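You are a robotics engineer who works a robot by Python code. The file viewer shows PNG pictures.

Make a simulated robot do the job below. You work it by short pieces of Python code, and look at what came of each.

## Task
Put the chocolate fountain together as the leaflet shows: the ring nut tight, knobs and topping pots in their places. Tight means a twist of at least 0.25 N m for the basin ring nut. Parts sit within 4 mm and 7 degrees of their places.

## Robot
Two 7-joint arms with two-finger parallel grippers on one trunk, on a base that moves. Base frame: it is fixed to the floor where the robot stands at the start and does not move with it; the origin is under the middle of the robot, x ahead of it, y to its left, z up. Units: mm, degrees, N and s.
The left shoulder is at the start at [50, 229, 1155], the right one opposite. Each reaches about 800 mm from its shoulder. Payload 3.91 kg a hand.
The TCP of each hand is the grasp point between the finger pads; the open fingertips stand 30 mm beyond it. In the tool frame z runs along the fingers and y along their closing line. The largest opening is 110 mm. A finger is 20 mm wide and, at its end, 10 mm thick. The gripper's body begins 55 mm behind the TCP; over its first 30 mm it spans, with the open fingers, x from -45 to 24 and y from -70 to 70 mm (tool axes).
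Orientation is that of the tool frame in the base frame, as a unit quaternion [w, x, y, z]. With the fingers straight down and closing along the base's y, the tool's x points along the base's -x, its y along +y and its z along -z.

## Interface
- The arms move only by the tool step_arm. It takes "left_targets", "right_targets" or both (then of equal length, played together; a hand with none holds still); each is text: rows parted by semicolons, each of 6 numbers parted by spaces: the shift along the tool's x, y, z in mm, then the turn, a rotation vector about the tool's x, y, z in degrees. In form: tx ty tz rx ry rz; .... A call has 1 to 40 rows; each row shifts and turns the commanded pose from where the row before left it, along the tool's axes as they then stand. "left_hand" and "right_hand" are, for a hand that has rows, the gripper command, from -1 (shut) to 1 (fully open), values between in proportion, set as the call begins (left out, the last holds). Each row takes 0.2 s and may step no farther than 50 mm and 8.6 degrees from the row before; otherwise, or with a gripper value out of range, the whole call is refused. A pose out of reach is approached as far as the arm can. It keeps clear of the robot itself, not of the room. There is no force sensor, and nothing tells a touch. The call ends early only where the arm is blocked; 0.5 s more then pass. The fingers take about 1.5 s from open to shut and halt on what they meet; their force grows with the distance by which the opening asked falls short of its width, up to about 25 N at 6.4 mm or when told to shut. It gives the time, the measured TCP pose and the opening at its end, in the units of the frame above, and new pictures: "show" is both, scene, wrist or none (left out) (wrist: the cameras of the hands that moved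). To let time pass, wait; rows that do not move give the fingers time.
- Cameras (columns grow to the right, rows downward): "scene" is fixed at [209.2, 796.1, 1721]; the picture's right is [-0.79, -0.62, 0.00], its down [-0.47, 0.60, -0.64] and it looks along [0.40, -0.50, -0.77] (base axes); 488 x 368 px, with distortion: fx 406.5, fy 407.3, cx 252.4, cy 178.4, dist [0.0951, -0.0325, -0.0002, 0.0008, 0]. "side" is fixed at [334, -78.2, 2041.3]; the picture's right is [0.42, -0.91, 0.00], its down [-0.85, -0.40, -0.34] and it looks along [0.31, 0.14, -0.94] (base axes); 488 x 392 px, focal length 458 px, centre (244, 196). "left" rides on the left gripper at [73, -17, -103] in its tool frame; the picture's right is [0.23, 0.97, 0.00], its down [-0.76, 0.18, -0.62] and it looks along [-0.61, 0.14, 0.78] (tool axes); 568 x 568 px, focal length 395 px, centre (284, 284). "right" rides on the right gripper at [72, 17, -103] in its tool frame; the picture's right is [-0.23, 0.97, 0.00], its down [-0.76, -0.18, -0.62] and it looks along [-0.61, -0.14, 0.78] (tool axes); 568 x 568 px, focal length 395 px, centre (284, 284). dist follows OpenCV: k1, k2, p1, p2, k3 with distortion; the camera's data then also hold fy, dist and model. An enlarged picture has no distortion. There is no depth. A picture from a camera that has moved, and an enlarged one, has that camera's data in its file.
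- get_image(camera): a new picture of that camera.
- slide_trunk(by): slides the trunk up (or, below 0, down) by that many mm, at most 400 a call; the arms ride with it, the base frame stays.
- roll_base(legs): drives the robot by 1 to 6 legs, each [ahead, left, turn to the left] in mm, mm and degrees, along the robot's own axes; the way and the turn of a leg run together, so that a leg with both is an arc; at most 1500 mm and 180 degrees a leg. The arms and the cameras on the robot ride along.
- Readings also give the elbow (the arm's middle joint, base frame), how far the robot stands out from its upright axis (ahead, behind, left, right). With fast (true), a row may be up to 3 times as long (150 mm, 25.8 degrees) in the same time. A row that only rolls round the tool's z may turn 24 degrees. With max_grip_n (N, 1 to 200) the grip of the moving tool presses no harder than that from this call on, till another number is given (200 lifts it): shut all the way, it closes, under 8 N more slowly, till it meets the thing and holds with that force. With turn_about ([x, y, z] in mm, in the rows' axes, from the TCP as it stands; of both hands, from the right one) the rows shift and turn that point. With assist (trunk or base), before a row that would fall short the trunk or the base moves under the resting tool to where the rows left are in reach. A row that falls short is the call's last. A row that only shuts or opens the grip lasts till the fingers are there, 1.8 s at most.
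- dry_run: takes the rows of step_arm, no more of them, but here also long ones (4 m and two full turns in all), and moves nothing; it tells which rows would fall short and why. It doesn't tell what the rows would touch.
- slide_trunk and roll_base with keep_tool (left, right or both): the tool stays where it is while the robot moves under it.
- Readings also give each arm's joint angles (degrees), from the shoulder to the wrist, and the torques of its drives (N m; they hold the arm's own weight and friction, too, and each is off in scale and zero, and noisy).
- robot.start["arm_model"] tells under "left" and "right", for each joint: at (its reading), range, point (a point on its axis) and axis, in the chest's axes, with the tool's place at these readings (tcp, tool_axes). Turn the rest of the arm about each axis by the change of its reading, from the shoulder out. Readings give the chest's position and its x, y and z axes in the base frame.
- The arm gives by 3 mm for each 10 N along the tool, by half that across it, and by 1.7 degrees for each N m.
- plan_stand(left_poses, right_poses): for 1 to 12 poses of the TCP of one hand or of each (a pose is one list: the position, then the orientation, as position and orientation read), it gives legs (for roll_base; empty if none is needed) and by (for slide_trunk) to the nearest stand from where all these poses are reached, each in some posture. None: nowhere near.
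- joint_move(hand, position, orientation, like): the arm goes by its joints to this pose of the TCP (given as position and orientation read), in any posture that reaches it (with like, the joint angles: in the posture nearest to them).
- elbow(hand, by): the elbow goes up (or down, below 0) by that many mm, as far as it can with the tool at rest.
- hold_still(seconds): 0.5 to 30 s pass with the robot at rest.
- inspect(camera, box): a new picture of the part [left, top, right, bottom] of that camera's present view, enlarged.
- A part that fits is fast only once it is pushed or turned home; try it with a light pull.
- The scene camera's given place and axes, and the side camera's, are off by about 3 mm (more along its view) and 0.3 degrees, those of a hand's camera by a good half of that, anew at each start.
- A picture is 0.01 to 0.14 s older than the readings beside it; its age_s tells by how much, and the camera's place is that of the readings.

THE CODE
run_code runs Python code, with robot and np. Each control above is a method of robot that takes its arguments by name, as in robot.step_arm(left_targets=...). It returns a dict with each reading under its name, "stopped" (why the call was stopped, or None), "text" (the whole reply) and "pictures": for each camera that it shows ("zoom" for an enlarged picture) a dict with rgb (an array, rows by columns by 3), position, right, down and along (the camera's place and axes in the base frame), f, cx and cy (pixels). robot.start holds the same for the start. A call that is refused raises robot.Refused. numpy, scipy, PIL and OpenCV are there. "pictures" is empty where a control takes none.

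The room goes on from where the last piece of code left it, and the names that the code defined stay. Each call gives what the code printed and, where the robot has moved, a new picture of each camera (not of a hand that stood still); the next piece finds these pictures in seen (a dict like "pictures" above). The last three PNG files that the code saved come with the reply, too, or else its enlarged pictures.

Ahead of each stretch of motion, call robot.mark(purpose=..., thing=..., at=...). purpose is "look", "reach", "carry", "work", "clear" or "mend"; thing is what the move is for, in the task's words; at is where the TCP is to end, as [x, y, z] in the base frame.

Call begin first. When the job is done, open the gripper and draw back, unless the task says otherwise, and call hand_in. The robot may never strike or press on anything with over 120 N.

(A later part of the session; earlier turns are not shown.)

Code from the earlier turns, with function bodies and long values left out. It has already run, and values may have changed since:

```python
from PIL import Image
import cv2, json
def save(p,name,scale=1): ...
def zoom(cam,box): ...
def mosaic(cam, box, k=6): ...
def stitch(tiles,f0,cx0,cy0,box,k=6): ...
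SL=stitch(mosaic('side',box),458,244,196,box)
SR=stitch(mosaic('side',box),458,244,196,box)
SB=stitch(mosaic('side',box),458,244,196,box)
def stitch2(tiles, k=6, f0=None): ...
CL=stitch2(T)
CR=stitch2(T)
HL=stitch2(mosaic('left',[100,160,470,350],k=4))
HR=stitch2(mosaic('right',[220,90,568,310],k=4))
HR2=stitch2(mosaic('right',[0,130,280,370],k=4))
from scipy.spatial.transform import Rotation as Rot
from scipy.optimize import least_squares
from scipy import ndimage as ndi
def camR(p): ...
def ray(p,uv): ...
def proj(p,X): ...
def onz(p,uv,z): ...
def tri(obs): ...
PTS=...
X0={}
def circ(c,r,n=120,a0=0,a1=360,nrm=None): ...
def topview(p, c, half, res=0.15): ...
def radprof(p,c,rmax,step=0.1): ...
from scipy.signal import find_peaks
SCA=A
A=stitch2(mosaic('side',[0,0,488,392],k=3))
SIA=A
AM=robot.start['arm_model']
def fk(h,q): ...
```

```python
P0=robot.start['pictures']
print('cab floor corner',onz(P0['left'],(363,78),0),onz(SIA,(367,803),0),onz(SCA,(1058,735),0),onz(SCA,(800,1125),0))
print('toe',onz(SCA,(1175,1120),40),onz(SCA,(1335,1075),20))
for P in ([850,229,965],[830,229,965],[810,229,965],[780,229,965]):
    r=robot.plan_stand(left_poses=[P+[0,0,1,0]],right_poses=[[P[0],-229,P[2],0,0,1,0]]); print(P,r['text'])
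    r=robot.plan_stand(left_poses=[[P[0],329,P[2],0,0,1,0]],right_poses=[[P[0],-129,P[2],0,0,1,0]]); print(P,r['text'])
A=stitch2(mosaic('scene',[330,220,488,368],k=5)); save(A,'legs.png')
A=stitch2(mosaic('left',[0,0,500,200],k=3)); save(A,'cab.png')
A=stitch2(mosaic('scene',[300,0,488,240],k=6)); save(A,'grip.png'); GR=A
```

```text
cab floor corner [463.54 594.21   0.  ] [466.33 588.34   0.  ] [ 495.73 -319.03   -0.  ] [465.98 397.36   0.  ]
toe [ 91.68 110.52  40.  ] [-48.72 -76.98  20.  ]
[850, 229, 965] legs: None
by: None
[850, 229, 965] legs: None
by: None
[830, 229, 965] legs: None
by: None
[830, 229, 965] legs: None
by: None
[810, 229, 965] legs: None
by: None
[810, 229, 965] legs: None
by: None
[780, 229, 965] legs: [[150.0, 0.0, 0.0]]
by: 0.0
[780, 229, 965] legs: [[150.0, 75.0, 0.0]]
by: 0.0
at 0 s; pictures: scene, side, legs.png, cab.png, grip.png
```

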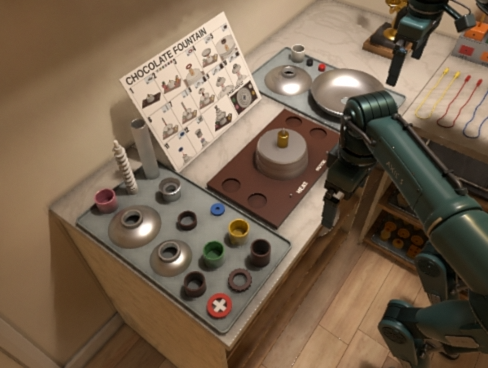

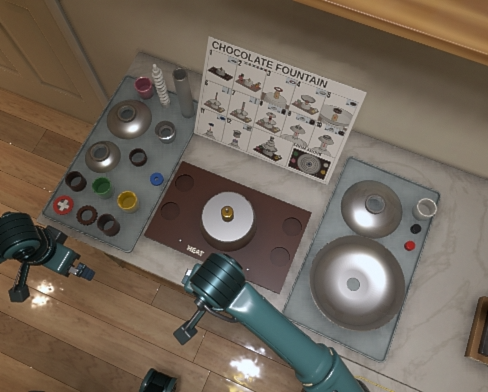

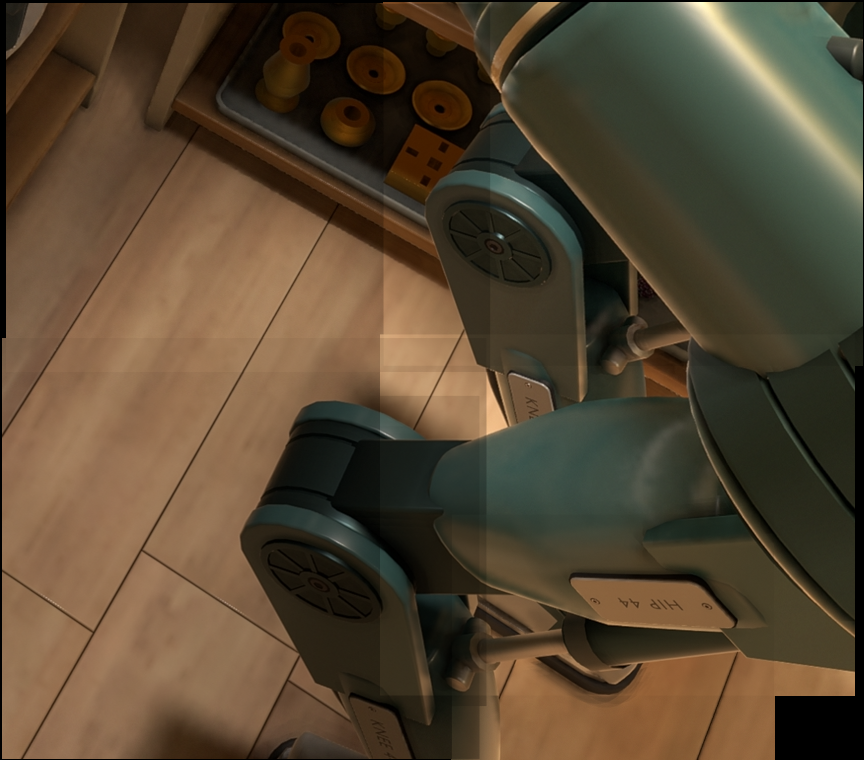

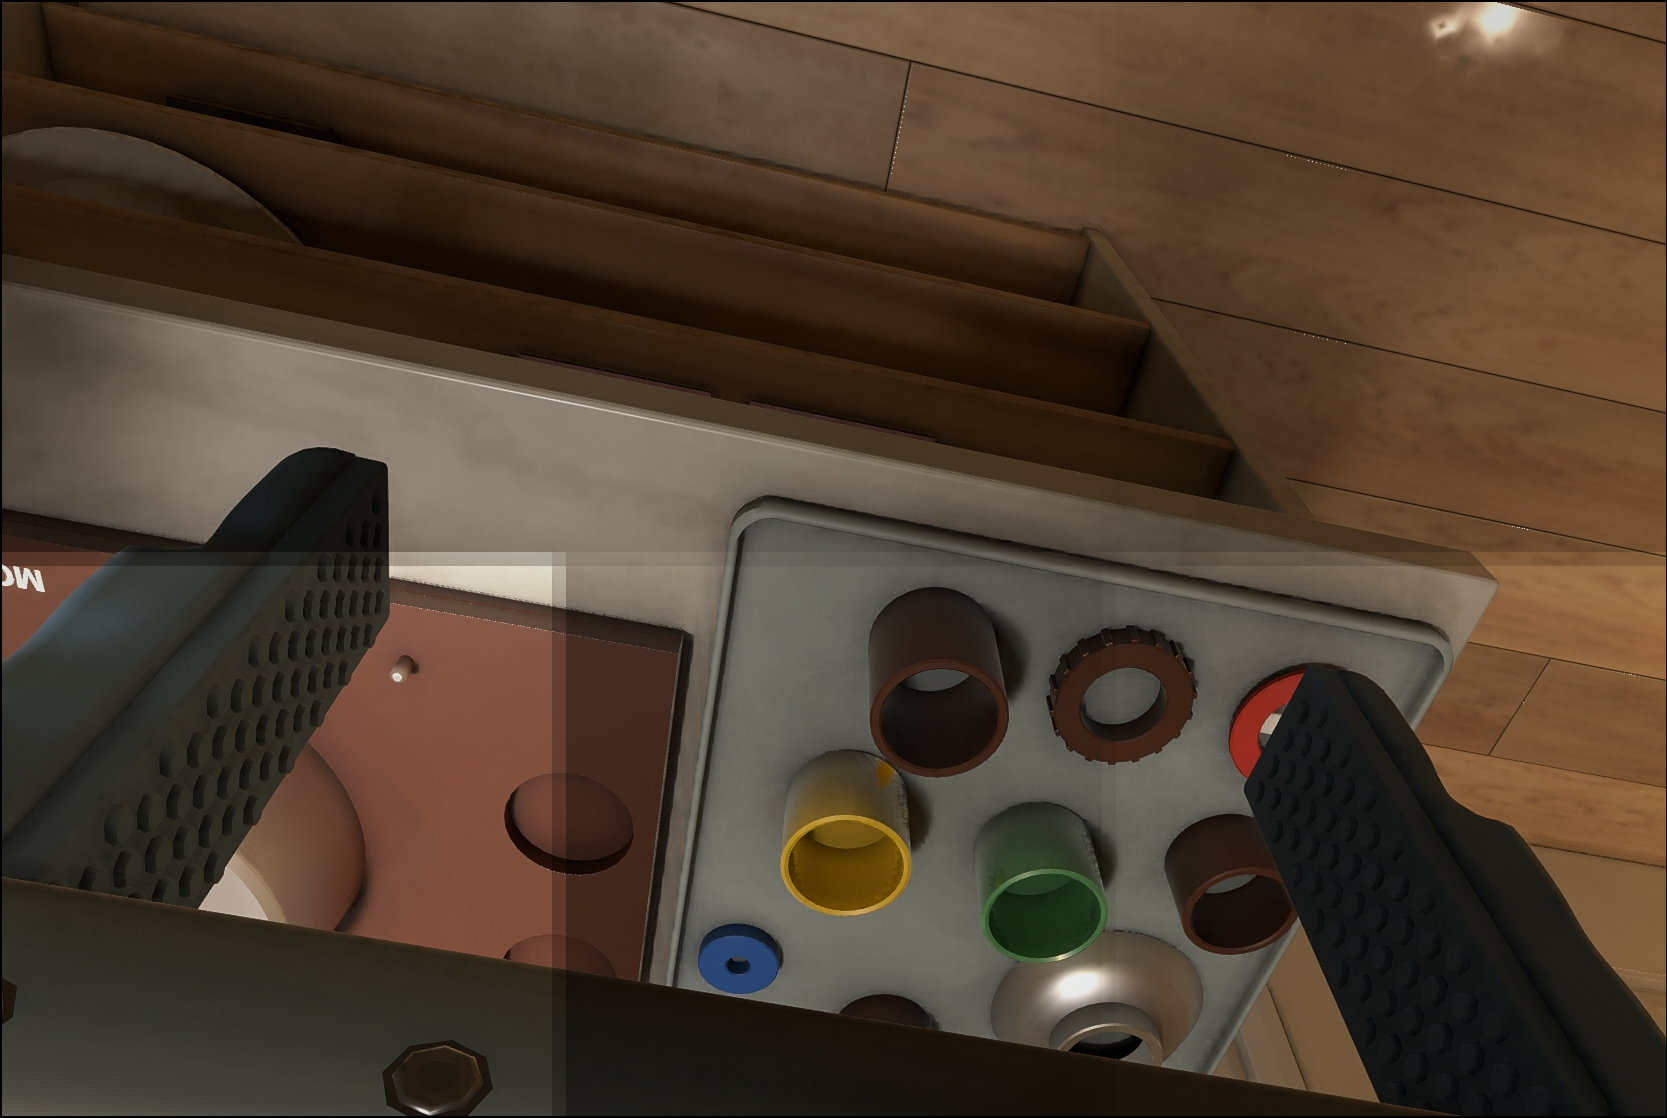

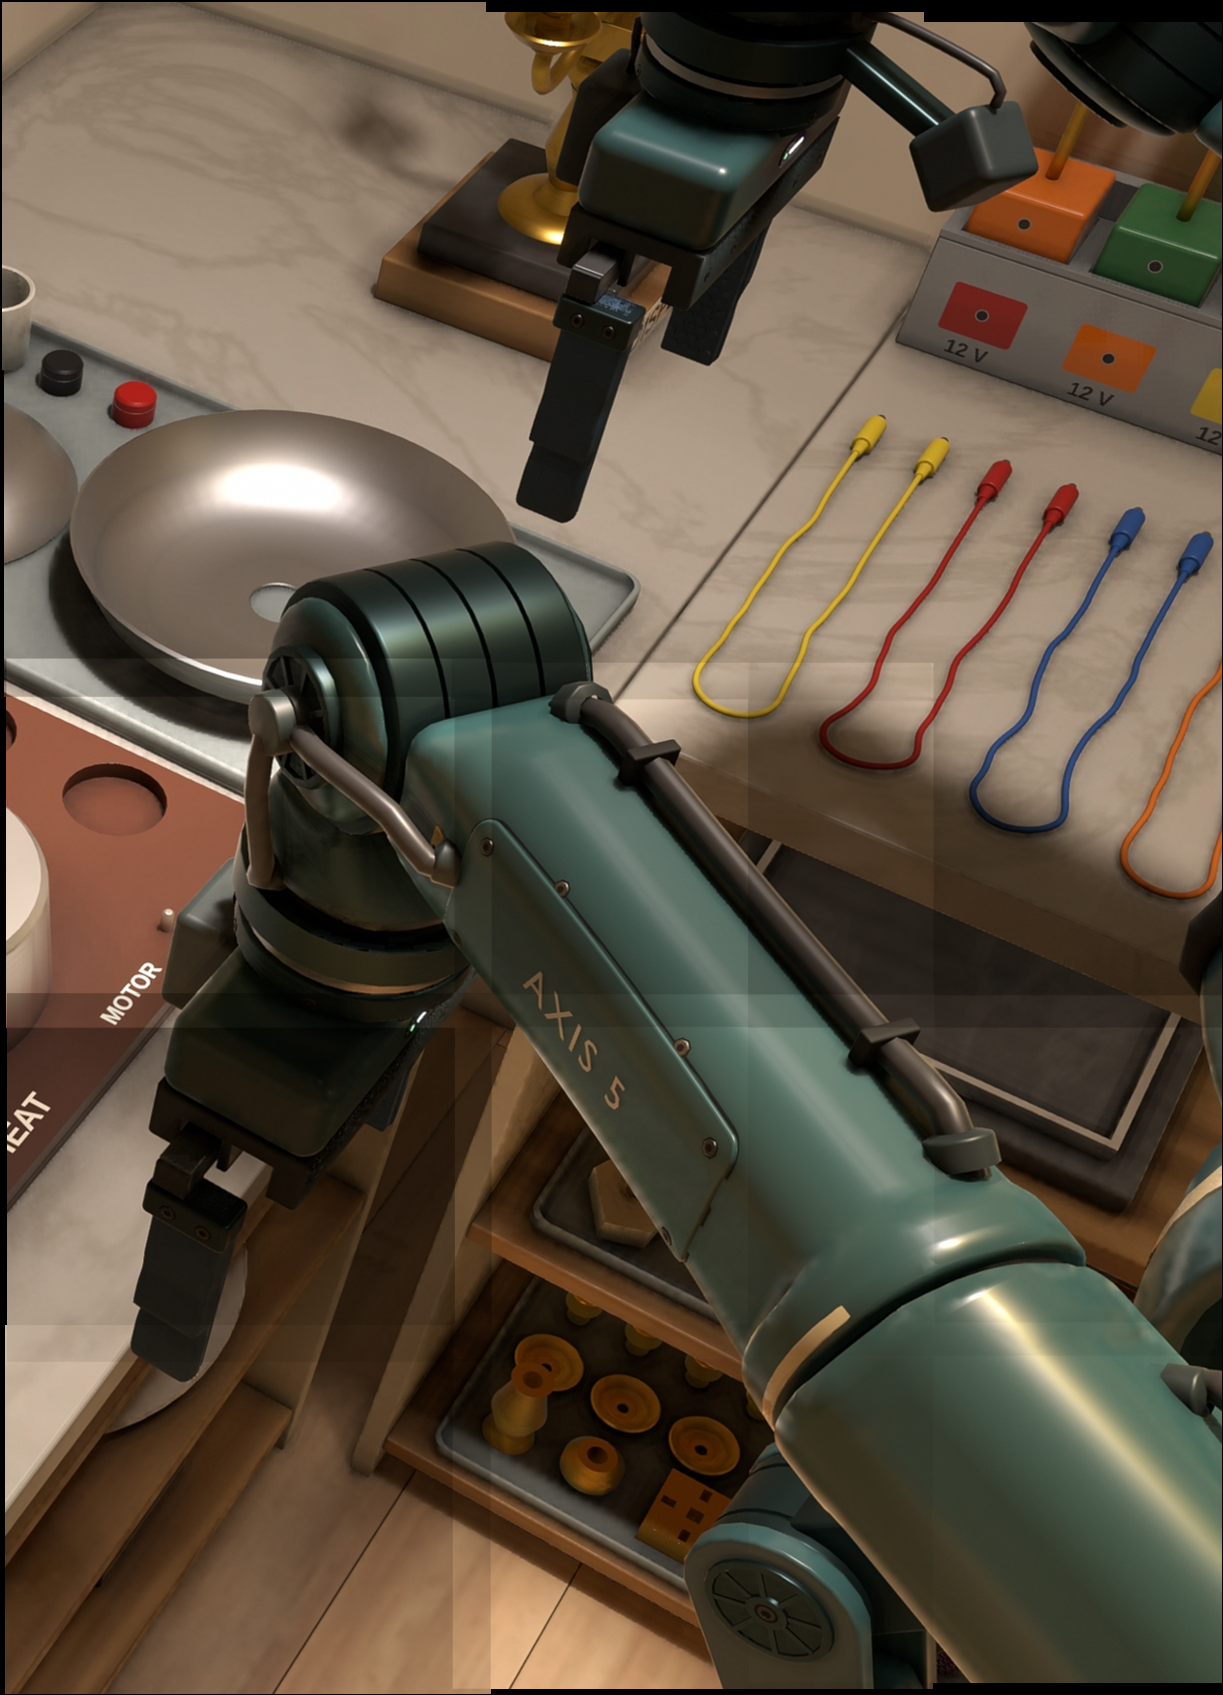

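```python
def ori(yaw,tilt,roll=0):
    # camera on top; fingers tilt from straight down toward heading yaw; roll about tool z
    R0=np.array([[1,0,0],[0,-1,0],[0,0,-1.]])
    return (Rot.from_euler('z',yaw,degrees=True)*Rot.from_euler('y',-tilt,degrees=True)).as_matrix()@R0@Rot.from_euler('z',roll,degrees=True).as_matrix()
def q2R(q): return Rot.from_quat([q[1],q[2],q[3],q[0]]).as_matrix()
def R2q(R):
    x,y,z,w=Rot.from_matrix(R).as_quat(); return [float(w),float(x),float(y),float(z)]
def fkfull(h,q):
    m=AM[h]; R=np.eye(3); t=np.zeros(3); pts=[]; ax=[]
    for i in range(7):
        a=np.array(m['axis'][i]); a=a/np.linalg.norm(a); p=np.array(m['point'][i])
        pts.append(R@p+t); ax.append(R@a)
        th=np.radians(q[i]-m['at'][i]); K=np.array([[0,-a[2],a[1]],[a[2],0,-a[0]],[-a[1],a[0],0]])
        Ri=np.eye(3)+np.sin(th)*K+(1-np.cos(th))*K@K
        t=R@(p-Ri@p)+t; R=R@Ri
    T=np.array(m['tool_axes']).T
    U,_,Vt=np.linalg.svd(T)
    return R@np.array(m['tcp'])+t,R@U@Vt,np.array(pts),np.array(ax)
for h in AM: print(h,fkfull(h,[0]*7)[3].round(2).tolist())
def ikstep(h,q,P,R,it=30,w=None):
    q=np.array(q,float); rg=np.array(AM[h]['range'])
    for k in range(it):
        p,Rc,pts,ax=fkfull(h,q)
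        e=np.r_[P-p,200*Rot.from_matrix(R@Rc.T).as_rotvec()]
        if np.linalg.norm(e)<0.05: break
        J=np.r_[np.cross(ax,p-pts).T,200*ax.T]
        mid=rg.mean(1); half=(rg[:,1]-rg[:,0])/2
        W=np.clip(1-(np.abs(q-mid)/half)**6,0.02,1)
        dq=W*(J.T@np.linalg.solve((J*W)@J.T+25*np.eye(6),e))
        dq=np.degrees(dq); s=min(1,10/np.abs(dq).max())
        q=np.clip(q+s*dq,rg[:,0],rg[:,1])
    return q,np.linalg.norm(e)
def ikfam(h,P,R,chest,n=60,seed=0):
    rs=np.random.RandomState(seed); rg=np.array(AM[h]['range']); out=[]
    for k in range(n):
        q,e=ikstep(h,rs.uniform(rg[:,0]*0.8,rg[:,1]*0.8),np.array(P)-chest,R,it=60)
        if e<0.5: out.append((q,fkfull(h,q)[2][3]+chest))
    return out
chest=np.array([165,150,1055.])
def show(h,name,P,R,chest=chest):
    f=ikfam(h,np.array(P,float),R,chest,n=40)
    W=np.array(P)-190*R[:,2]; S=chest+[50,229 if h=='left' else -229,0]
    print('==',h,name,'d=%.0f'%np.linalg.norm(W-S),len(f))
    f=sorted(f,key=lambda a:(a[0][5]>0,a[1][2]))
    last=None
    for q,e in f:
        if last is None or np.abs(q-last).max()>35: print('  ',q.round(0),'elbow',e.round(0)); last=q
show('right','white',[890,-356,868],ori(-20,55))
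show('right','whiteplace',[693,-49,876],ori(10,55))
show('left','pink',[900,524,868],ori(-5,45))
show('left','centre',[625,118,985],ori(-25,55))
```

```text
left [[0.0, -1.0, 0.0], [1.0, 0.0, 0.0], [-0.0, -0.0, 1.0], [-0.0, -1.0, -0.0], [-0.0, -0.0, 1.0], [-0.0, -1.0, -0.0], [-0.0, -0.0, 1.0]]
right [[0.0, -1.0, 0.0], [-1.0, 0.0, 0.0], [-0.0, -0.0, -1.0], [-0.0, -1.0, 0.0], [-0.0, -0.0, -1.0], [-0.0, -1.0, 0.0], [0.0, -0.0, -1.0]]
== right white d=579 33
   [ 59.  17.  19.  45.  -2. -50. 172.] elbow [ 478. -175.  920.]
   [  58.   29.  -11.   45.   18.  -48. -172.] elbow [ 458. -225.  927.]
   [ 67.   6.  51.  45. -23. -47. 155.] elbow [ 502. -127.  945.]
   [  61.   36.  -30.   45.   29.  -45. -162.] elbow [ 449. -251.  946.]
   [ 68.   5.  54.  45. -25. -47. 153.] elbow [ 504. -123.  950.]
   [  63.   38.  -38.   45.   33.  -44. -159.] elbow [ 447. -259.  954.]
   [  76.   44.  -77.   45.   52.  -36. -145.] elbow [ 445. -281. 1003.]
   [ 90.   2. 110.  45. -61. -31. 126.] elbow [ 524. -109. 1046.]
   [ 101.   37. -146.   45.   91.  -15. -129.] elbow [ 469. -255. 1089.]
   [101.  12. 147.  45. -90. -16. 116.] elbow [ 514. -152. 1099.]
   [  58.   28.   -8.   45. -164.   49.    7.] elbow [ 459. -221.  925.]
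   [ 64.   9.  40.  45. 164.  49. -20.] elbow [ 494. -141.  933.]
   [ 81.   1.  88.  45. 133.  38. -44.] elbow [ 521. -103. 1006.]
   [  97.   40. -131.   45. -100.   21.   49.] elbow [ 461. -269. 1072.]
== right whiteplace d=332 26
   [ 18.  -2.   1. 122.   7. -86. 172.] elbow [332. -68. 768.]
   [  21.   18.  -12.  122.   16.  -82. -167.] elbow [ 337. -173.  785.]
   [ 21. -23.  14. 122.  -3. -87. 150.] elbow [337.  38. 794.]
   [  23.   27.  -18.  122.   19.  -79. -158.] elbow [ 342. -215.  806.]
   [  48.   54.  -55.  122.   27.  -65. -126.] elbow [ 370. -319.  932.]
   [-66. 130.  47. 122.  24. -47. -82.] elbow [ 412. -308. 1128.]
   [ 124.   42. -147.  122.   19.  -43.  -68.] elbow [ 422. -279. 1173.]
   [  21.   19.  -12.  122. -164.   81.   13.] elbow [ 337. -175.  786.]
   [ -66.  130.   47.  122. -157.   47.   98.] elbow [ 412. -308. 1128.]
   [ 115.   50. -135.  122. -157.   47.  100.] elbow [ 413. -306. 1132.]
== left pink d=575 24
   [ 60.  17.  -0.  47.  22. -65. 162.] elbow [482. 471. 927.]
   [ 66.   2.  38.  47.  -9. -67. 144.] elbow [504. 402. 942.]
   [ 63.  27. -24.  47.  41. -60. 171.] elbow [473. 511. 942.]
   [ 68.  -0.  44.  47. -14. -67. 141.] elbow [507. 392. 950.]
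   [ 87.  -7.  97.  47. -55. -54. 120.] elbow [ 525.  360. 1039.]
   [ 105.   30. -147.   47.  145.  -22.  169.] elbow [ 485.  524. 1108.]
   [ 105.    4.  147.   47. -100.  -34.  114.] elbow [ 518.  410. 1116.]
   [  61.   14.    8.   47. -164.   66.  -22.] elbow [487. 456. 925.]
   [ 68.  -1.  46.  47. 164.  66. -40.] elbow [508. 389. 953.]
   [  69.   34.  -48.   47. -123.   53.   -1.] elbow [467. 540. 971.]
   [ 85.  -7.  91.  47. 129.  56. -58.] elbow [ 524.  360. 1028.]
   [ 84.  39. -89.  47. -95.  40.   5.] elbow [ 468.  558. 1029.]
   [ 104.   30. -147.   47.  -35.   22.  -11.] elbow [ 485.  524. 1107.]
   [105.   4. 147.  47.  80.  34. -66.] elbow [ 518.  410. 1116.]
== left centre d=335 18
   [  34.  -18.  -31.  121.   -6. -105. -172.] elbow [392. 274. 822.]
   [  63.   13.  -57.  121.   26.  -97. -129.] elbow [492. 432. 924.]
   [ 151.   -2. -139.  121.   43.  -30.  -46.] elbow [ 377.  353. 1319.]
   [  51.    4.  -46.  121. -164.  102.   37.] elbow [466. 385. 871.]
   [ 104.   23.  -96.  121. -134.   71.   85.] elbow [ 499.  482. 1126.]
at 0 s; pictures: none, as the robot has not moved
```

```python
def basis(nrm):
    if nrm is None: return np.eye(3)
    n=np.array(nrm,float)/np.linalg.norm(nrm); ax=np.cross([0,0,1],n); s=np.linalg.norm(ax)
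    return np.eye(3) if s<1e-9 else Rot.from_rotvec(ax/s*np.arctan2(s,n[2])).as_matrix()
def sq(p):
    if '_sq' not in p: p['_sq']=np.sqrt(np.asarray(p['rgb']).astype(np.float32)+4)
    return p['_sq']
def edgepts(p,c,r,srch,angs,nrm=None,gmin=0.5):
    B=basis(nrm); c=np.array(c,float)
    mmpx=np.linalg.norm(c-p['position'])/p['f']; step=min(0.08,mmpx/3)
    pad=4*mmpx
    ds=np.arange(-srch-pad,srch+pad,step); a=np.radians(angs)
    U=np.c_[np.cos(a),np.sin(a),0*a]@B.T
    acc=0
    T=np.c_[-np.sin(a),np.cos(a),0*a]@B.T
    for tt in (-1,0,1):
        P=c+(r+ds)[:,None,None]*U[None]+tt*mmpx*T[None]
        uv=proj(p,P.reshape(-1,3))-0.5
        acc=acc+cv2.remap(sq(p),uv[:,0].reshape(len(ds),-1).astype(np.float32),uv[:,1].reshape(len(ds),-1).astype(np.float32),cv2.INTER_LINEAR,borderMode=cv2.BORDER_REPLICATE)/3
    g=np.linalg.norm(ndi.gaussian_filter1d(acc,0.8*mmpx/step,axis=0,order=1),axis=2)/step*mmpx
    ok=np.abs(ds)<=srch; i0=np.argmax(ok)
    gi=g[ok]; i=gi.argmax(0); gm=gi.max(0)
    good=(i>0)&(i<gi.shape[0]-1)&(gm>gmin*0.3)
    return a[good],r+ds[i0+i][good],gm[good]
def fitc(p,c,radii,srch=(1.6,0.9,0.6),arcs=None,nrm=None,fixr=False,dz=None):
    """fit concentric circles in the plane through c; returns dict"""
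    c=np.array(c,float); radii=list(map(float,radii)); B=basis(nrm); r0=list(radii)
    dz=dz or [0]*len(radii)
    for s in srch:
        D=[]
        for j,r in enumerate(radii):
            ar=arcs[j] if (arcs and arcs[j] is not None) else [(0,360)]
            an=np.concatenate([np.arange(a0,a1,3.) for a0,a1 in ar])
            a,rr,g=edgepts(p,c+B[:,2]*dz[j],r,s,an,nrm); D.append((a,rr,g,len(an)))
        def res(x):
            return np.concatenate([ (np.hypot(rr*np.cos(a)-x[0],rr*np.sin(a)-x[1])-x[2+j]) for j,(a,rr,g,n) in enumerate(D)]+[(np.array(x[2:])-r0)*(30 if fixr else 0.5)])
        so=least_squares(res,[0,0]+radii,loss='cauchy',f_scale=max(0.15,s/5))
        pts=[c+B[:,2]*dz[j]+np.c_[rr*np.cos(a),rr*np.sin(a),0*a]@B.T for j,(a,rr,g,n) in enumerate(D)]
        c=c+B[:,:2]@so.x[:2]; radii=list(so.x[2:])
    e=res(so.x)[:-len(radii)]
    return dict(c=c,r=np.array(radii),uv=proj(p,c)[0],inl=(np.abs(e)<0.3).sum()/sum(d[3] for d in D),mad=np.median(np.abs(e)) if len(e) else 9,pts=pts,p=p,nrm=nrm,dz=dz)
def tile(f,sz=260,half=None):
    p=f['p']; uv=f['uv']; half=half or 1.25*max(f['r'])*p['f']/np.linalg.norm(f['c']-p['position'])
    s=sz/2/half; M=np.array([[s,0,sz/2-s*(uv[0]-.5)],[0,s,sz/2-s*(uv[1]-.5)]])
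    im=cv2.warpAffine(np.ascontiguousarray(p['rgb']),M,(sz,sz),flags=cv2.INTER_CUBIC)
    im=(255*(im/255.)**0.7).astype(np.uint8)
    for r,d in zip(f['r'],f['dz']):
        for u in (proj(p,circ(f['c']+basis(f['nrm'])[:,2]*d,r,48,nrm=f['nrm']))-uv)*s+sz/2: cv2.circle(im,(int(round(u[0])),int(round(u[1]))),1,(0,255,255),-1)
    return im
def sheet(ims,name,labels=None,n=6):
    h,w=ims[0].shape[:2]; rows=(len(ims)+n-1)//n
    S=np.zeros((rows*h,min(n,len(ims))*w,3),np.uint8)
    for i,im in enumerate(ims):
        im=im.copy()
        if labels: cv2.putText(im,labels[i],(3,14),0,0.5,(255,255,255),1)
        S[i//n*h:(i//n+1)*h,i%n*w:(i%n+1)*w]=im
    Image.fromarray(S).save(name)
RAD={'pink':[23,25.8],'green':[23,25.8],'yellow':[23,25.8],'white':[23,25.8],'tube':[17,19.5],'crown':[26.2,29.3],'tierM':[20.6,25.6],'tierS':[20.6,25.6],'tierL':[20.6,25.6],
'spS':[20.4,24.4],'spM':[20.4,24.4],'spL':[20.4,24.4],'blue':[5.5,18.8],'gasket':[16.5,27.9],'nut':[16.4],'hBL':[26.7],'hFL':[26.7],'hBR':[26.7],'hFR':[26.7],'basinhole':[17.4],'black':[12.6],'red':[12.6],'boss':[15.5]}
for p,n in ((SL,'side'),(SR,'side'),(SB,'side'),(CL,'scene'),(CR,'scene'),(HL,'left'),(HR,'right'),(HR2,'right')): p['cam']=n; p['vid']=n+'0'
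FIT={}; ims=[];lab=[]
for k in RAD:
    for p,uv in PTS[k]:
        f=fitc(p,onz(p,uv,X0[k][2]),RAD[k],srch=(1.2,0.8,0.6)); FIT[k,p['cam']]=f
        print(k,p['cam'],f['uv'],f['r'],'inl %.2f mad %.2f'%(f['inl'],f['mad']))
        ims.append(tile(f,220)); lab.append(k+' '+p['cam'])
sheet(ims,'fits.png',lab,8)
```

```text
pink side [642.9  176.07] [22.94 25.9 ] inl 0.87 mad 0.08
pink scene [205.75 500.32] [22.72 25.81] inl 0.87 mad 0.07
green side [392.45 781.77] [22.89 25.92] inl 0.88 mad 0.05
green scene [869.84 830.43] [22.72 25.75] inl 0.92 mad 0.04
green left [990.2 581.3] [22.95 25.94] inl 0.80 mad 0.06
yellow side [546.79 870.03] [22.91 25.92] inl 0.90 mad 0.06
yellow scene [1024.31  694.01] [22.8  25.83] inl 0.94 mad 0.08
yellow left [725.87 514.3 ] [22.96 25.94] inl 0.86 mad 0.05
white side [881.17 344.41] [23.03 26.08] inl 0.95 mad 0.06
white scene [591.65  55.29] [22.75 26.02] inl 0.90 mad 0.08
tube side [863.05 116.88] [16.73 19.78] inl 0.81 mad 0.10
tube scene [410.12  59.18] [17.23 19.08] inl 0.53 mad 0.11
crown side [775.19 448.94] [26.85 29.78] inl 0.69 mad 0.08
crown scene [599.5  437.44] [26.49 28.98] inl 0.29 mad 0.18
tierM side [542.55 347.16] [20.53 25.83] inl 0.85 mad 0.08
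tierM scene [369.24 631.9 ] [20.38 25.72] inl 0.82 mad 0.08
tierS side [381.76 581.3 ] [20.64 25.85] inl 0.85 mad 0.06
tierS scene [596.48 832.23] [21.13 25.06] inl 0.86 mad 0.05
tierL side [573.04 323.18] [21.38 25.25] inl 0.98 mad 0.07
tierL scene [536.6  184.37] [21.01 24.94] inl 0.64 mad 0.11
spS side [609.04 605.71] [20.54 24.36] inl 0.99 mad 0.06
spS scene [706.36 636.49] [20.42 24.23] inl 0.83 mad 0.06
spM side [227.68 744.78] [20.44 24.28] inl 0.99 mad 0.07
spM scene [ 752.78 1017.75] [20.42 24.25] inl 0.71 mad 0.05
spL side [ 420.28 1004.39] [20.5  24.43] inl 0.93 mad 0.04
spL scene [1159.03  815.64] [20.43 24.29] inl 0.77 mad 0.06
spL left [850.18 318.77] [20.56 24.46] inl 0.84 mad 0.04
blue side [723.67 742.2 ] [ 5.42 18.93] inl 0.90 mad 0.05
blue scene [893.45 578.05] [ 5.41 18.87] inl 0.89 mad 0.03
blue left [582.51 644.93] [ 5.52 18.96] inl 0.95 mad 0.05
gasket side [163.84 899.66] [16.49 27.87] inl 0.85 mad 0.05
gasket scene [ 906.9  1164.08] [16.37 27.74] inl 0.86 mad 0.05
nut side [303.1  958.68] [16.53] inl 0.99 mad 0.06
nut scene [1030.65 1006.18] [16.98] inl 0.85 mad 0.09
nut left [1095.25  298.66] [16.54] inl 0.97 mad 0.04
hBL side [267.52 198.85] [26.68] inl 1.00 mad 0.07
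hBL scene [187.34 873.32] [26.41] inl 1.00 mad 0.04
hFL side [182.21 366.53] [26.7] inl 1.00 mad 0.08
hFL scene [345.2  965.83] [26.57] inl 1.00 mad 0.08
hFL left [357.63 458.61] [26.8] inl 1.00 mad 0.05
hBR side [911.78 460.96] [26.79] inl 0.98 mad 0.04
hBR scene [565.12 491.14] [26.44] inl 1.00 mad 0.05
hBR right [298.36 747.76] [26.46] inl 1.00 mad 0.04
hFR side [838.36 641.08] [26.86] inl 1.00 mad 0.08
hFR scene [712.2  561.14] [26.45] inl 1.00 mad 0.06
hFR right [235.75 549.04] [26.52] inl 0.99 mad 0.08
basinhole side [439.16 805.49] [17.46] inl 1.00 mad 0.04
basinhole scene [877.34 366.73] [17.73] inl 0.46 mad 0.09
black side [819.43 469.73] [12.77] inl 0.83 mad 0.08
black scene [661.68 128.74] [12.62] inl 0.60 mad 0.16
red side [782.89 571.44] [12.77] inl 0.88 mad 0.04
red scene [733.42 160.56] [12.47] inl 0.68 mad 0.11
red right [541.66 859.16] [12.52] inl 0.51 mad 0.12
boss side [523.57 370.77] [15.76] inl 0.95 mad 0.04
boss scene [502.86 565.77] [15.68] inl 0.69 mad 0.09
boss right [798.44 696.28] [15.58] inl 0.78 mad 0.09
at 0 s; pictures: fits.png
```

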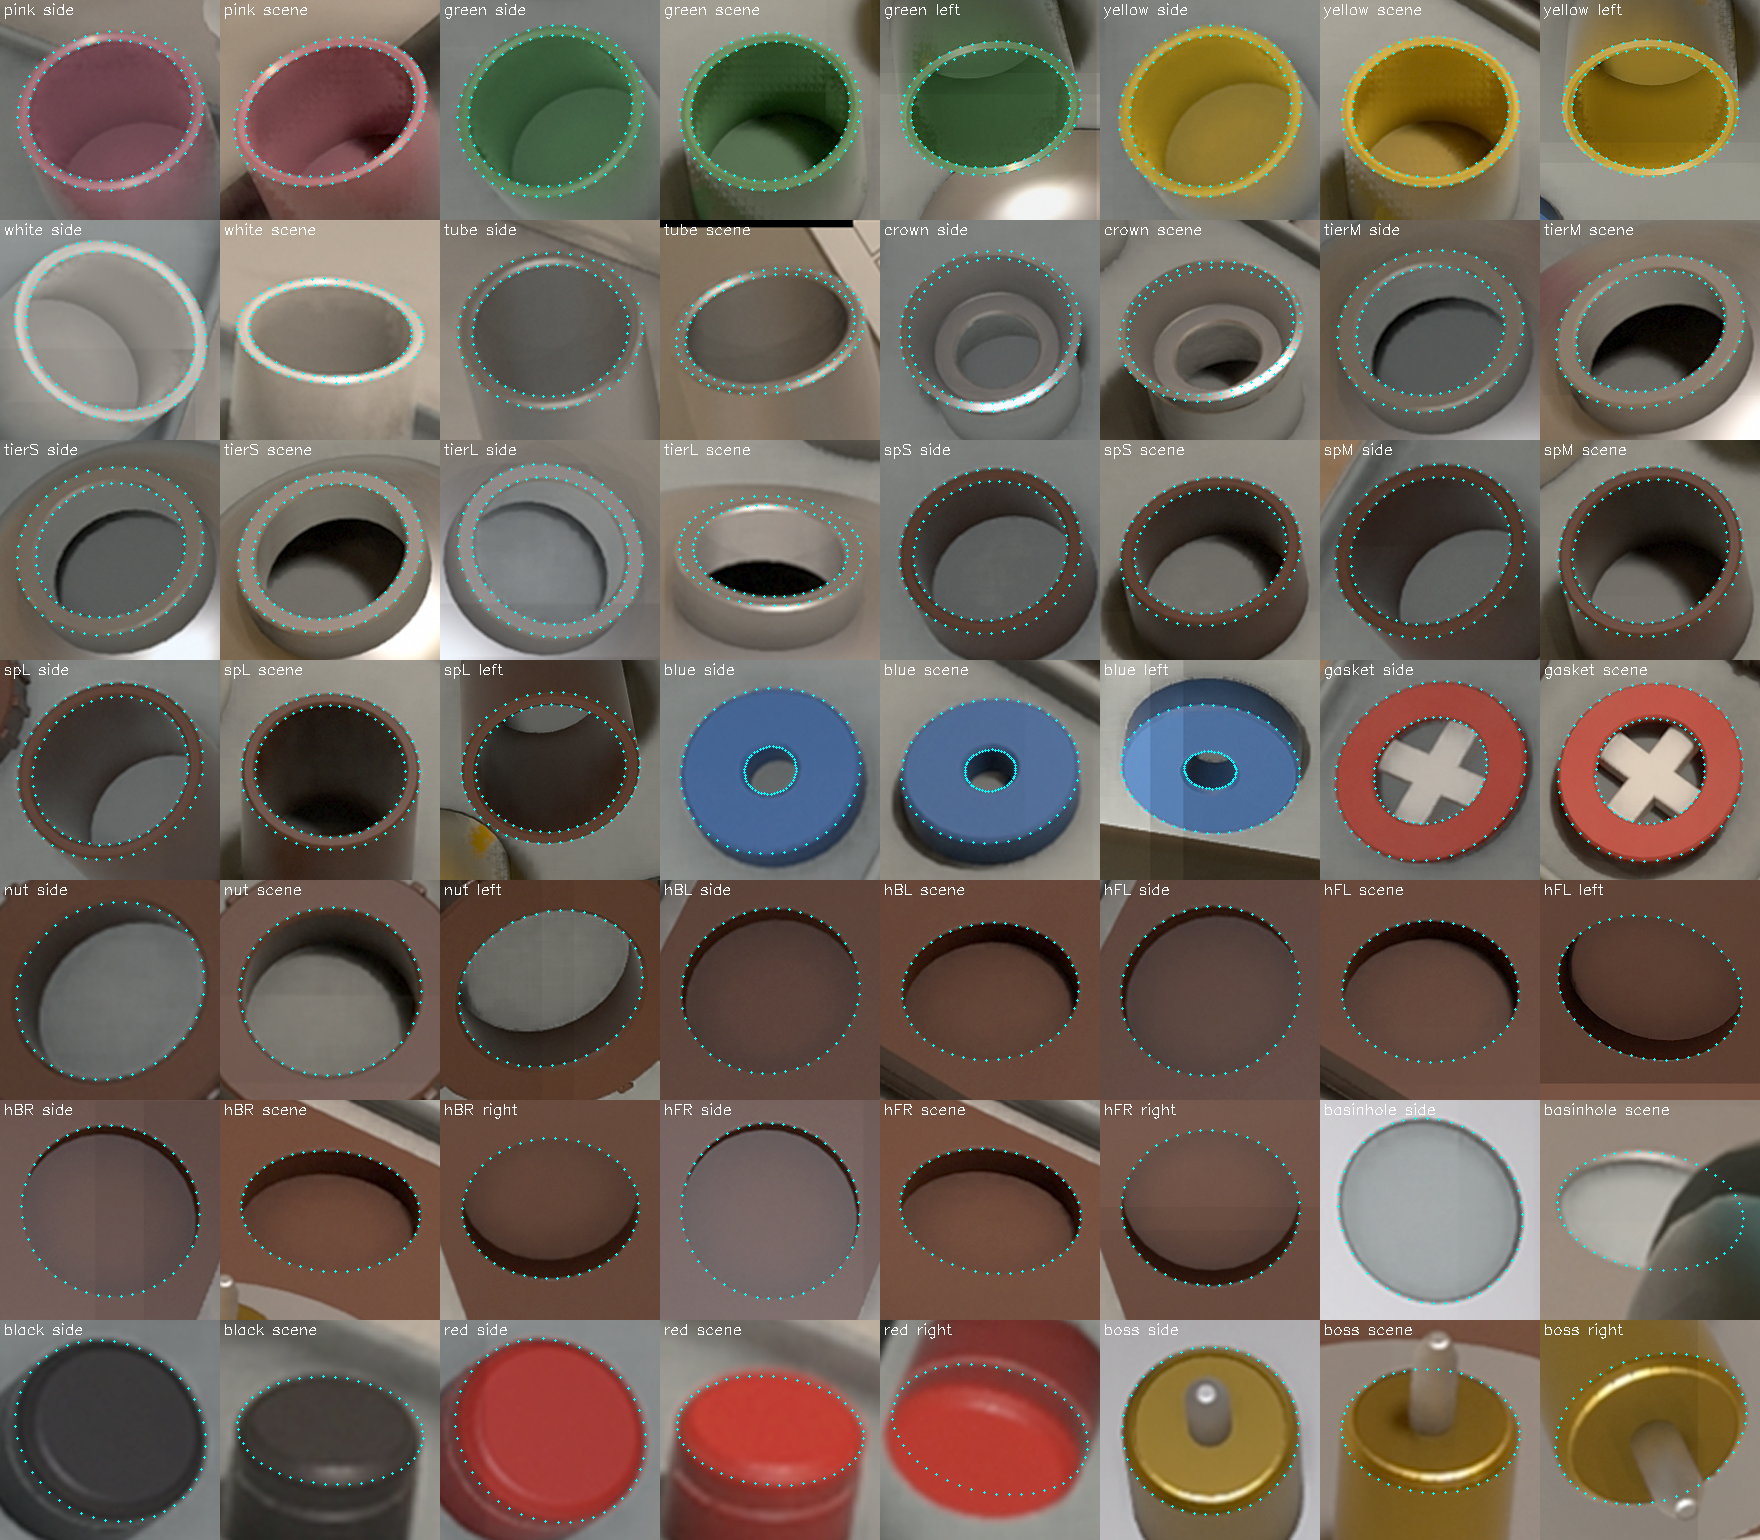

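```python
CAMS=['side','scene','left','right']
CAL={c:np.zeros(6) for c in CAMS}   # shift (cam axes, mm), rotvec (deg)
VCAL={}
def raw(p): return p.get('raw',p)
def cor(p,cal=None,v=None):
    """corrected copy of a picture"""
    p0=raw(p); sq(p0)
    d=np.array(CAL[p0['cam']] if cal is None else cal)+(VCAL.get(p0['vid'],0) if v is None else v)
    R=camR(p0); Rn=Rot.from_rotvec(np.radians(d[3:])).as_matrix().T@R
    o=dict(p0); o.update(position=np.array(p0['position'])+R.T@d[:3],right=Rn[0],down=Rn[1],along=Rn[2],raw=p0); return o
OBS=[]  # (feature, raw picture, uv, sigma mm)
def addobs(k,p,uv,s):
    p0=raw(p); OBS.append(dict(k=k,cam=p0['cam'],vid=p0['vid'],pos=np.array(p0['position'],float),R=camR(p0),n=np.array([(uv[0]-p0['cx'])/p0['f'],(uv[1]-p0['cy'])/p0['f']]),s=s))
sig={'tube':0.4,'crown':0.8,'tierM':0.3,'tierS':0.3,'tierL':0.3,'black':0.8,'red':0.8,'boss':0.4,'basinhole':0.6,'nut':0.2}
for (k,c),f in FIT.items():
    if k in('red','black'): continue
    addobs(k,f['p'],f['uv'],sig.get(k,0.12))
for k in ('heat','motor','drive','augertip','cFL','cBL','cBR','cFR','red','black'):
    for p,uv in PTS[k]: addobs(k,p,np.array(uv)+0.5,0.45 if k not in('red','black') else 0.8)
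X=dict(X0)
SAMEZ=[['hBL','hFL','hBR','hFR','cFL','cBL','cBR','cFR'],['pink','green','yellow'],['heat','motor']]
SAMEXY=[['boss','drive']]
VS=np.array([0.5,0.5,0.5,0.05,0.05,0.05])
def bundle(verbose=True):
    ks=sorted({o['k'] for o in OBS}); vs=sorted({o['vid'] for o in OBS if o['cam'] in('left','right')})
    ki={k:i for i,k in enumerate(ks)}; vi={v:i for i,v in enumerate(vs)}
    K=np.array([ki[o['k']] for o in OBS]); C=np.array([CAMS.index(o['cam']) for o in OBS]); V=np.array([vi.get(o['vid'],len(vs)) for o in OBS])
    pos=np.array([o['pos'] for o in OBS]);R=np.array([o['R'] for o in OBS]);N=np.array([o['n'] for o in OBS]);S=np.array([o['s'] for o in OBS])
    pri=np.array([[2,2,4,.2,.2,.2]]*2+[[1.2,1.2,2,.12,.12,.12]]*2)
    def un(x): return x[:24].reshape(4,6),x[24:24+6*len(vs)].reshape(-1,6),x[24+6*len(vs):].reshape(-1,3)
    def err(x):
        c,v,P=un(x); d=c[C]+np.r_[v,np.zeros((1,6))][V]
        y=np.einsum('nij,nj->ni',R,P[K]-pos)-d[:,:3]
        y=Rot.from_rotvec(-np.radians(d[:,3:])).apply(y)
        return y[:,:2]-N*y[:,2:]
    def res(x):
        c,v,P=un(x); e=err(x)/S[:,None]; e=e/np.sqrt(np.sqrt(1+(e/2.5)**2))
        r=[e.ravel(),(c/pri).ravel(),(v/VS).ravel(),((P-np.array([X[k] for k in ks]))/300).ravel()]
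        for g in SAMEZ:
            z=P[[ki[k] for k in g if k in ki],2]; r.append((z-z.mean())/0.05)
        for g in SAMEXY:
            z=P[[ki[k] for k in g if k in ki],:2]; r.append((z-z.mean(0)).ravel()/0.05)
        return np.concatenate(r)
    x0=np.r_[np.concatenate([CAL[c] for c in CAMS]),np.concatenate([VCAL.get(v,np.zeros(6)) for v in vs]),np.concatenate([X[k] for k in ks])]
    so=least_squares(res,x0,x_scale='jac'); c,v,P=un(so.x)
    cov=np.linalg.inv(so.jac.T@so.jac); sd=un(np.sqrt(np.diag(cov)))
    for i,n in enumerate(CAMS): CAL[n]=c[i]
    for i,n in enumerate(vs): VCAL[n]=v[i]
    for i,k in enumerate(ks): X[k]=P[i]
    e=err(so.x)
    print('chi2 %.0f of %d'%(2*so.cost,2*len(OBS)-3*len(ks)))
    for i,n in enumerate(CAMS): print(n,c[i],'+-',sd[0][i])
    if verbose:
        for i,n in enumerate(vs): print(n,v[i])
        for i,k in enumerate(ks): print(k,P[i],'+-',sd[2][i],'res',np.linalg.norm(e[K==i],axis=1))
bundle()
```

```text
chi2 43 of 63
side [-0.01  0.75  3.8   0.09 -0.13  0.01] +- [1.54 1.36 2.45 0.06 0.08 0.07]
scene [-1.    1.99 -5.98  0.01  0.09 -0.08] +- [1.4  1.25 2.3  0.05 0.06 0.06]
left [-1.65  0.85  2.   -0.1  -0.01 -0.07] +- [0.95 0.94 1.36 0.08 0.09 0.08]
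right [ 0.23 -0.59 -3.06 -0.04 -0.02 -0.  ] +- [1.01 0.97 1.36 0.09 0.1  0.08]
left0 [-0.29  0.15  0.13 -0.02 -0.   -0.01]
right0 [ 0.04 -0.1  -0.19 -0.01 -0.   -0.  ]
augertip [ 901.24  449.46 1019.53] +- [2.12 1.44 1.69] res [0.24 0.23]
basinhole [ 628.92 -253.25  829.79] +- [1.78 1.98 2.34] res [0.3 0.3]
black [ 840.17 -354.19  843.19] +- [2.48 2.45 2.55] res [0.02 0.02]
blue [671.8  355.76 835.55] +- [1.59 1.16 2.03] res [0.09 0.06 0.1 ]
boss [636.78 112.28 946.75] +- [1.47 1.08 1.74] res [0.15 0.07 0.04]
cBL [749.48 313.35 842.07] +- [1.81 1.21 1.99] res [0.33 0.39]
cBR [762.22 -80.97 842.07] +- [1.93 1.52 1.99] res [0.15 0.09 0.16]
cFL [510.98 306.05 842.06] +- [1.29 1.07 1.99] res [0.88 0.79 0.34]
cFR [523.66 -87.89 842.07] +- [1.4  1.44 1.99] res [0.45 0.49]
crown [805.94 394.73 868.11] +- [2.09 1.41 2.35] res [0.04 0.04]
drive [636.78 112.28 968.44] +- [1.47 1.08 1.71] res [0.09 0.25 0.13]
gasket [493.15 552.1  836.64] +- [1.3  1.41 2.08] res [0.05 0.05]
green [580.72 469.95 872.22] +- [1.38 1.27 1.92] res [0.04 0.01 0.04]
hBL [691.45 275.79 842.07] +- [1.63 1.1  1.99] res [0.04 0.06]
hBR [701.54 -47.02 842.06] +- [1.73 1.39 1.99] res [0.01 0.05 0.07]
hFL [601.76 272.94 842.08] +- [1.42 1.05 1.99] res [0.03 0.06 0.04]
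hFR [611.86 -49.93 842.07] +- [1.52 1.35 1.99] res [0.08 0.05 0.04]
heat [538.05 206.94 853.53] +- [1.32 1.05 1.97] res [0.51 0.45 0.12 0.23]
motor [544.18  11.74 853.53] +- [1.39 1.23 1.97] res [0.36 0.53 0.14]
nut [495.5  476.93 840.36] +- [1.27 1.26 2.05] res [0.07 0.31 0.25]
pink [910.38 524.93 872.21] +- [2.22 1.57 1.92] res [0.04 0.04]
red [ 788.46 -353.65  840.8 ] +- [2.32 2.41 2.43] res [0.67 0.75 0.9 ]
spL [493.68 400.11 881.42] +- [1.22 1.11 1.89] res [0.03 0.02 0.04]
spM [566.15 552.46 863.6 ] +- [1.4  1.43 1.99] res [0.02 0.02]
spS [706.41 434.04 849.4 ] +- [1.67 1.28 1.99] res [0.01 0.01]
tierL [ 847.03 -226.4   870.69] +- [2.24 1.89 2.07] res [0.02 0.02]
tierM [808.41 525.06 865.2 ] +- [1.96 1.51 2.02] res [0.09 0.09]
tierS [668.51 532.43 861.74] +- [1.62 1.45 2.04] res [0.29 0.28]
tube [ 902.69  375.02 1022.22] +- [2.11 1.34 1.65] res [0.3  0.28]
white [ 894.89 -354.18  872.44] +- [2.47 2.27 2.09] res [0. 0.]
yellow [573.35 384.8  872.22] +- [1.36 1.13 1.92] res [0.03 0.04 0.02]
at 0 s; pictures: none, as the robot has not moved
```

```python
def az(p,c): return np.degrees(np.arctan2(p['position'][1]-c[1],p['position'][0]-c[0]))
def fitrz(ps,xy,r,z,arc=(-80,80),srch=(2,1,0.6),fixr=False,show=None):
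    for s in srch:
        D=[]
        for p in ps:
            c=np.r_[xy[:2],z]; a0=az(p,c)
            a,rr,g=edgepts(p,c,r,s,np.arange(a0+arc[0],a0+arc[1],3.))
            D.append((p,c+np.c_[rr*np.cos(a),rr*np.sin(a),0*a]))
        def res(x):
            o=[]
            for p,P in D:
                Q=p['position']+(P-p['position'])*((x[1]-p['position'][2])/(z-p['position'][2]))
                o.append(np.linalg.norm(Q[:,:2]-xy[:2],axis=1)-x[0])
            return np.r_[np.concatenate(o),(x[0]-r)*(30 if fixr else 0.05)]
        so=least_squares(res,[r,z],loss='cauchy',f_scale=0.2); r,z=so.x
    e=res(so.x)
    if show is not None:
        for p in ps: 
            c=np.r_[xy[:2],z]; show.append(tile(dict(p=p,uv=proj(p,c)[0],r=[r],c=c,dz=[0],nrm=None),260,half=max(1.25*r,16)*p['f']/np.linalg.norm(c-p['position'])))
    return round(r,2),round(z,2),round(float(np.median(np.abs(e))),2)
cSL,cSR,cSB,cCL,cCR,cHL,cHR,cHR2=[cor(p) for p in (SL,SR,SB,CL,CR,HL,HR,HR2)]
def zat(p,uv,xy,r,near=True):
    # height at which the ray meets the cylinder
    o,d=ray(p,uv); q=o[:2]-xy[:2]; a=d[:2]@d[:2]; b=2*q@d[:2]; c=q@q-r*r
    D=max(b*b-4*a*c,0); t=(-b-(1 if near else -1)*np.sqrt(D))/2/a; return (o+t*d)[2]
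print('spL bottom',zat(cCL,(1155,936),X['spL'],24.5),'spM',zat(cCL,(762,1117),X['spM'],24.5),'spS',zat(cCL,(712,712),X['spS'],24.5),'yellow',zat(cCL,(1025,805),X['yellow'],26),'tube',zat(cCL,(497,400),X['tube'],19.8))
sh=[]
for k,r,z in (('spL',24.5,826),('spM',24.5,826),('spS',24.5,826),('blue',19,826),('tierM',66,826),('tierS',51,826),('tube',19.8,826),('crown',24.5,826),('augertip',14,826),('gasket',28,832.5)):
    print(k,fitrz([cSL,cCL],X[k],r,z,show=sh))
print('recess floor',fitrz([cSB,cCR],X['hFL'],26.6,834,arc=(120,240),show=sh,fixr=True))
print('housing top',fitrz([cSB,cCR,cHR],X['boss'],66,908,arc=(-90,90),srch=(4,2,1,.6),show=sh))
print('boss foot',fitrz([cSB,cCR,cHR],X['boss'],15.8,908,arc=(-70,70),srch=(3,2,1,.6),show=sh))
print('housing foot',fitrz([cSB,cCR,cHR],X['boss'],78,842,arc=(-50,50),srch=(3,2,1,.6),show=sh))
print('tierL foot',fitrz([cSR,cCR],X['tierL'],81,826,srch=(4,2,1,.6),show=sh))
print('white foot',fitrz([cSR,cCR],X['white'],26,826,show=sh))
sheet(sh,'rz.png',None,7)
```

```text
spL bottom 830.7844994264756 spM 831.4537625746609 spS 829.0774195281518 yellow 829.5771008293301 tube 826.6915572798899
spL (np.float64(24.31), np.float64(827.43), 0.05)
spM (np.float64(24.34), np.float64(827.63), 0.06)
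spS (np.float64(24.28), np.float64(827.2), 0.05)
blue (np.float64(18.74), np.float64(827.13), 0.06)
tierM (np.float64(67.29), np.float64(825.52), 0.15)
tierS (np.float64(51.22), np.float64(825.01), 0.16)
tube (np.float64(19.17), np.float64(825.64), 0.24)
crown (np.float64(24.46), np.float64(826.27), 0.06)
augertip (np.float64(15.01), np.float64(825.82), 0.27)
gasket (np.float64(28.11), np.float64(837.15), 0.08)
recess floor (np.float64(26.6), np.float64(832.86), 0.08)
housing top (np.float64(65.68), np.float64(906.9), 0.08)
boss foot (np.float64(15.55), np.float64(906.97), 0.08)
housing foot (np.float64(77.37), np.float64(841.8), 0.07)
tierL foot (np.float64(84.98), np.float64(826.11), 0.17)
white foot (np.float64(24.64), np.float64(825.61), 0.21)
at 0 s; pictures: rz.png
```

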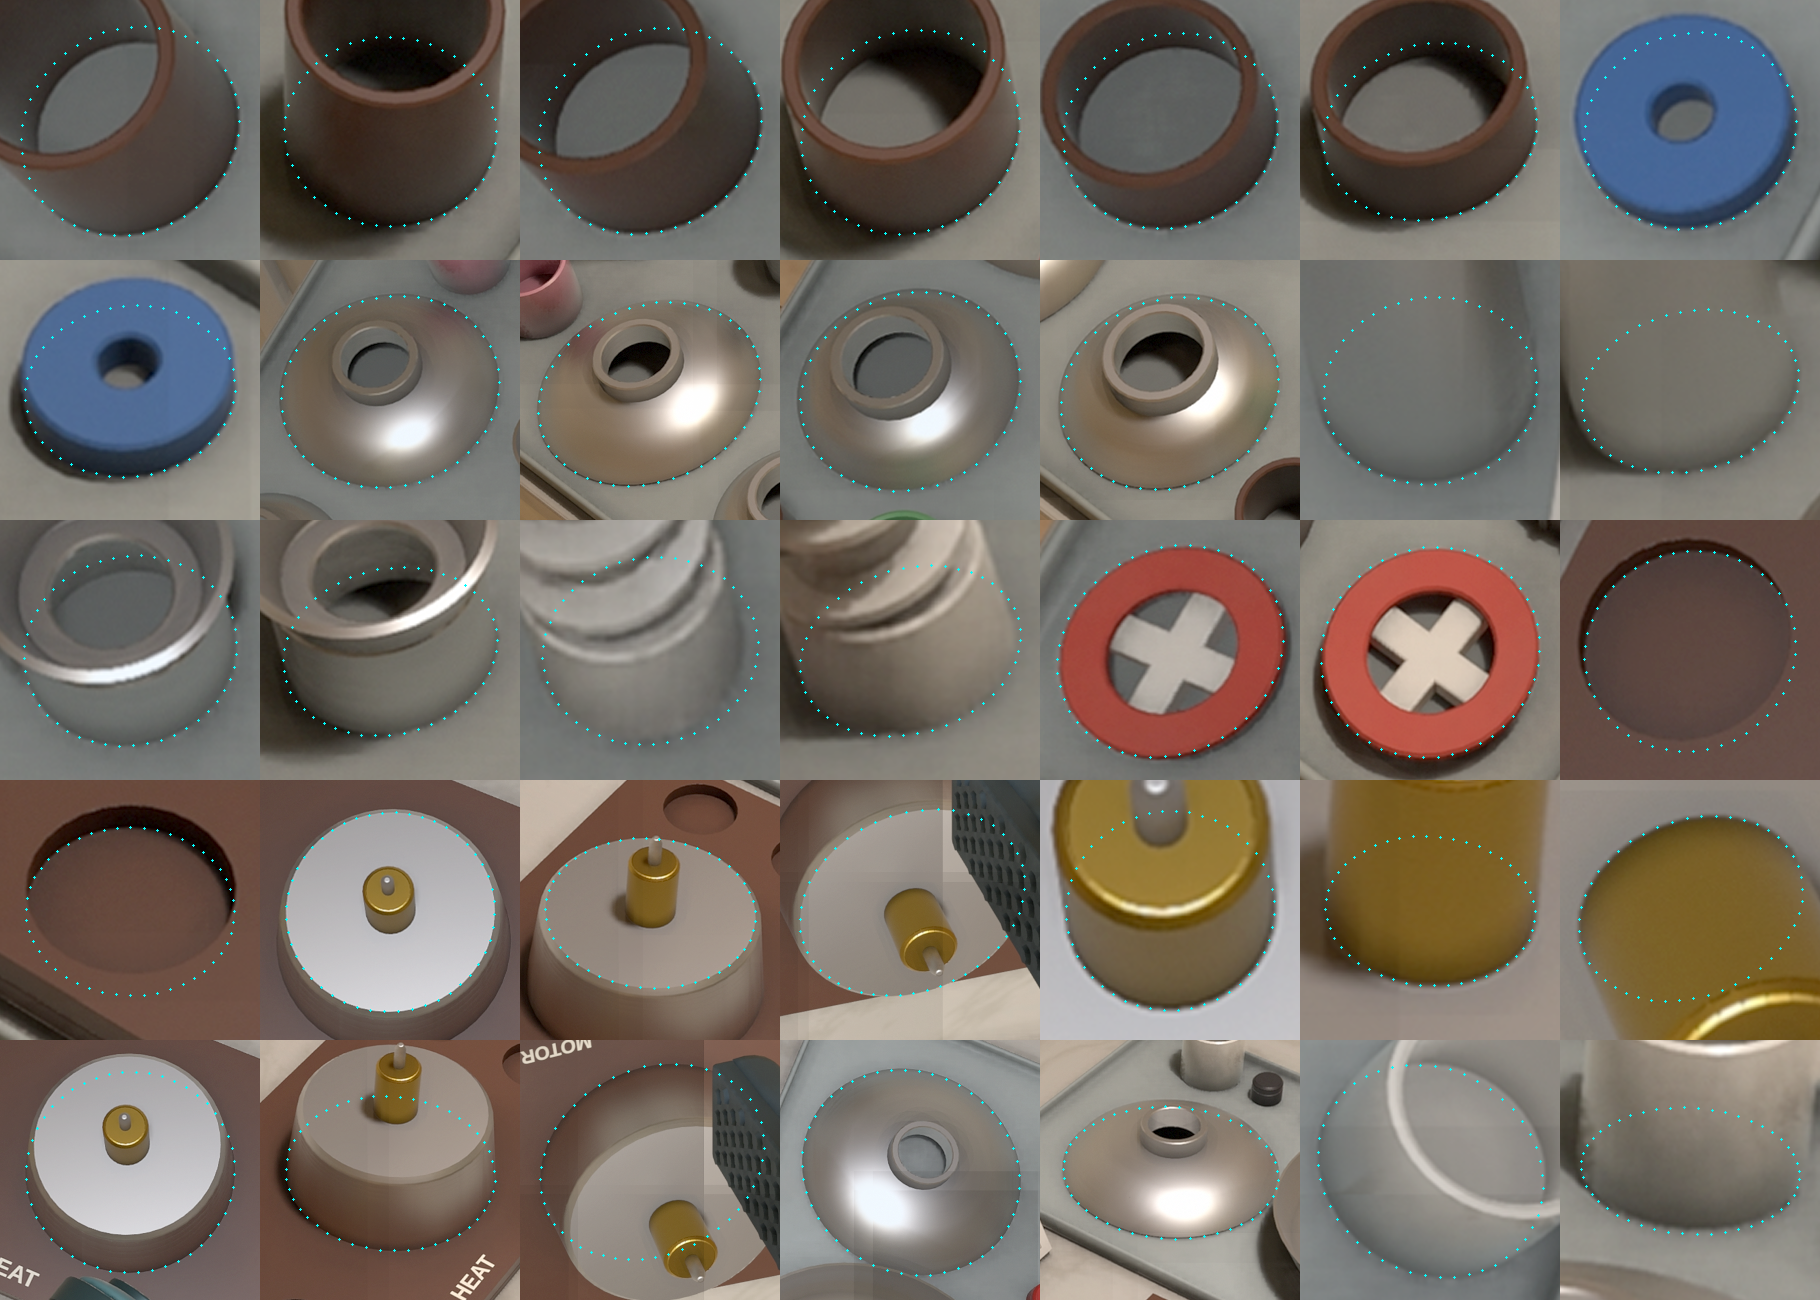

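```python
S0=robot.start
def totool(h,r,P):
    return (np.atleast_2d(P)-np.array(r[h+'_position']))@q2R(r[h+'_orientation'])
for h,p in (('left',HL),('right',HR)):
    Rt=q2R(S0[h+'_orientation']); print(h,totool(h,S0,p['position']),(camR(p)@Rt).round(4).tolist())
print(repr(S0['left_orientation']),repr(S0['left_position']))
ims=[]
ZF={}
for h,bs in (('left',[(85,135,180,230),(400,205,495,300)]),('right',[(90,210,185,305),(410,145,505,240)])):
    for i,b in enumerate(bs):
        z=zoom(h,b); z['cam']=h; z['vid']=h+'0'; ZF[h,i]=z
        im=(255*(z['rgb']/255.)**0.55).astype(np.uint8).copy()
        Rt=q2R(S0[h+'_orientation']); w=S0[h+'_grip_width']/2*(-1 if i==0 else 1)
        for x in (-10,10):
            for zz in (30,20,10,0):
                for pp,col in ((z,(255,0,0)),(cor(z),(0,255,255))):
                    u=proj(pp,np.array(S0[h+'_position'])+Rt@np.array([x,w,zz]))[0]; cv2.circle(im,(int(u[0]),int(u[1])),2,col,-1)
        ims.append(im)
sheet(ims,'tips.png',None,2)
```

```text
left [[  72.92  -14.95 -102.85]] [[0.2247, 0.9744, -0.0009], [-0.7635, 0.1755, -0.6215], [-0.6054, 0.1404, 0.7834]]
right [[  72.    17.6 -103.2]] [[-0.2261, 0.9741, -0.0005], [-0.7623, -0.1773, -0.6224], [-0.6064, -0.1404, 0.7827]]
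[0.001, -0.001, 1.0, 0.0] [353.9, 336.8, 1133.4]
at 0 s; pictures: tips.png
```

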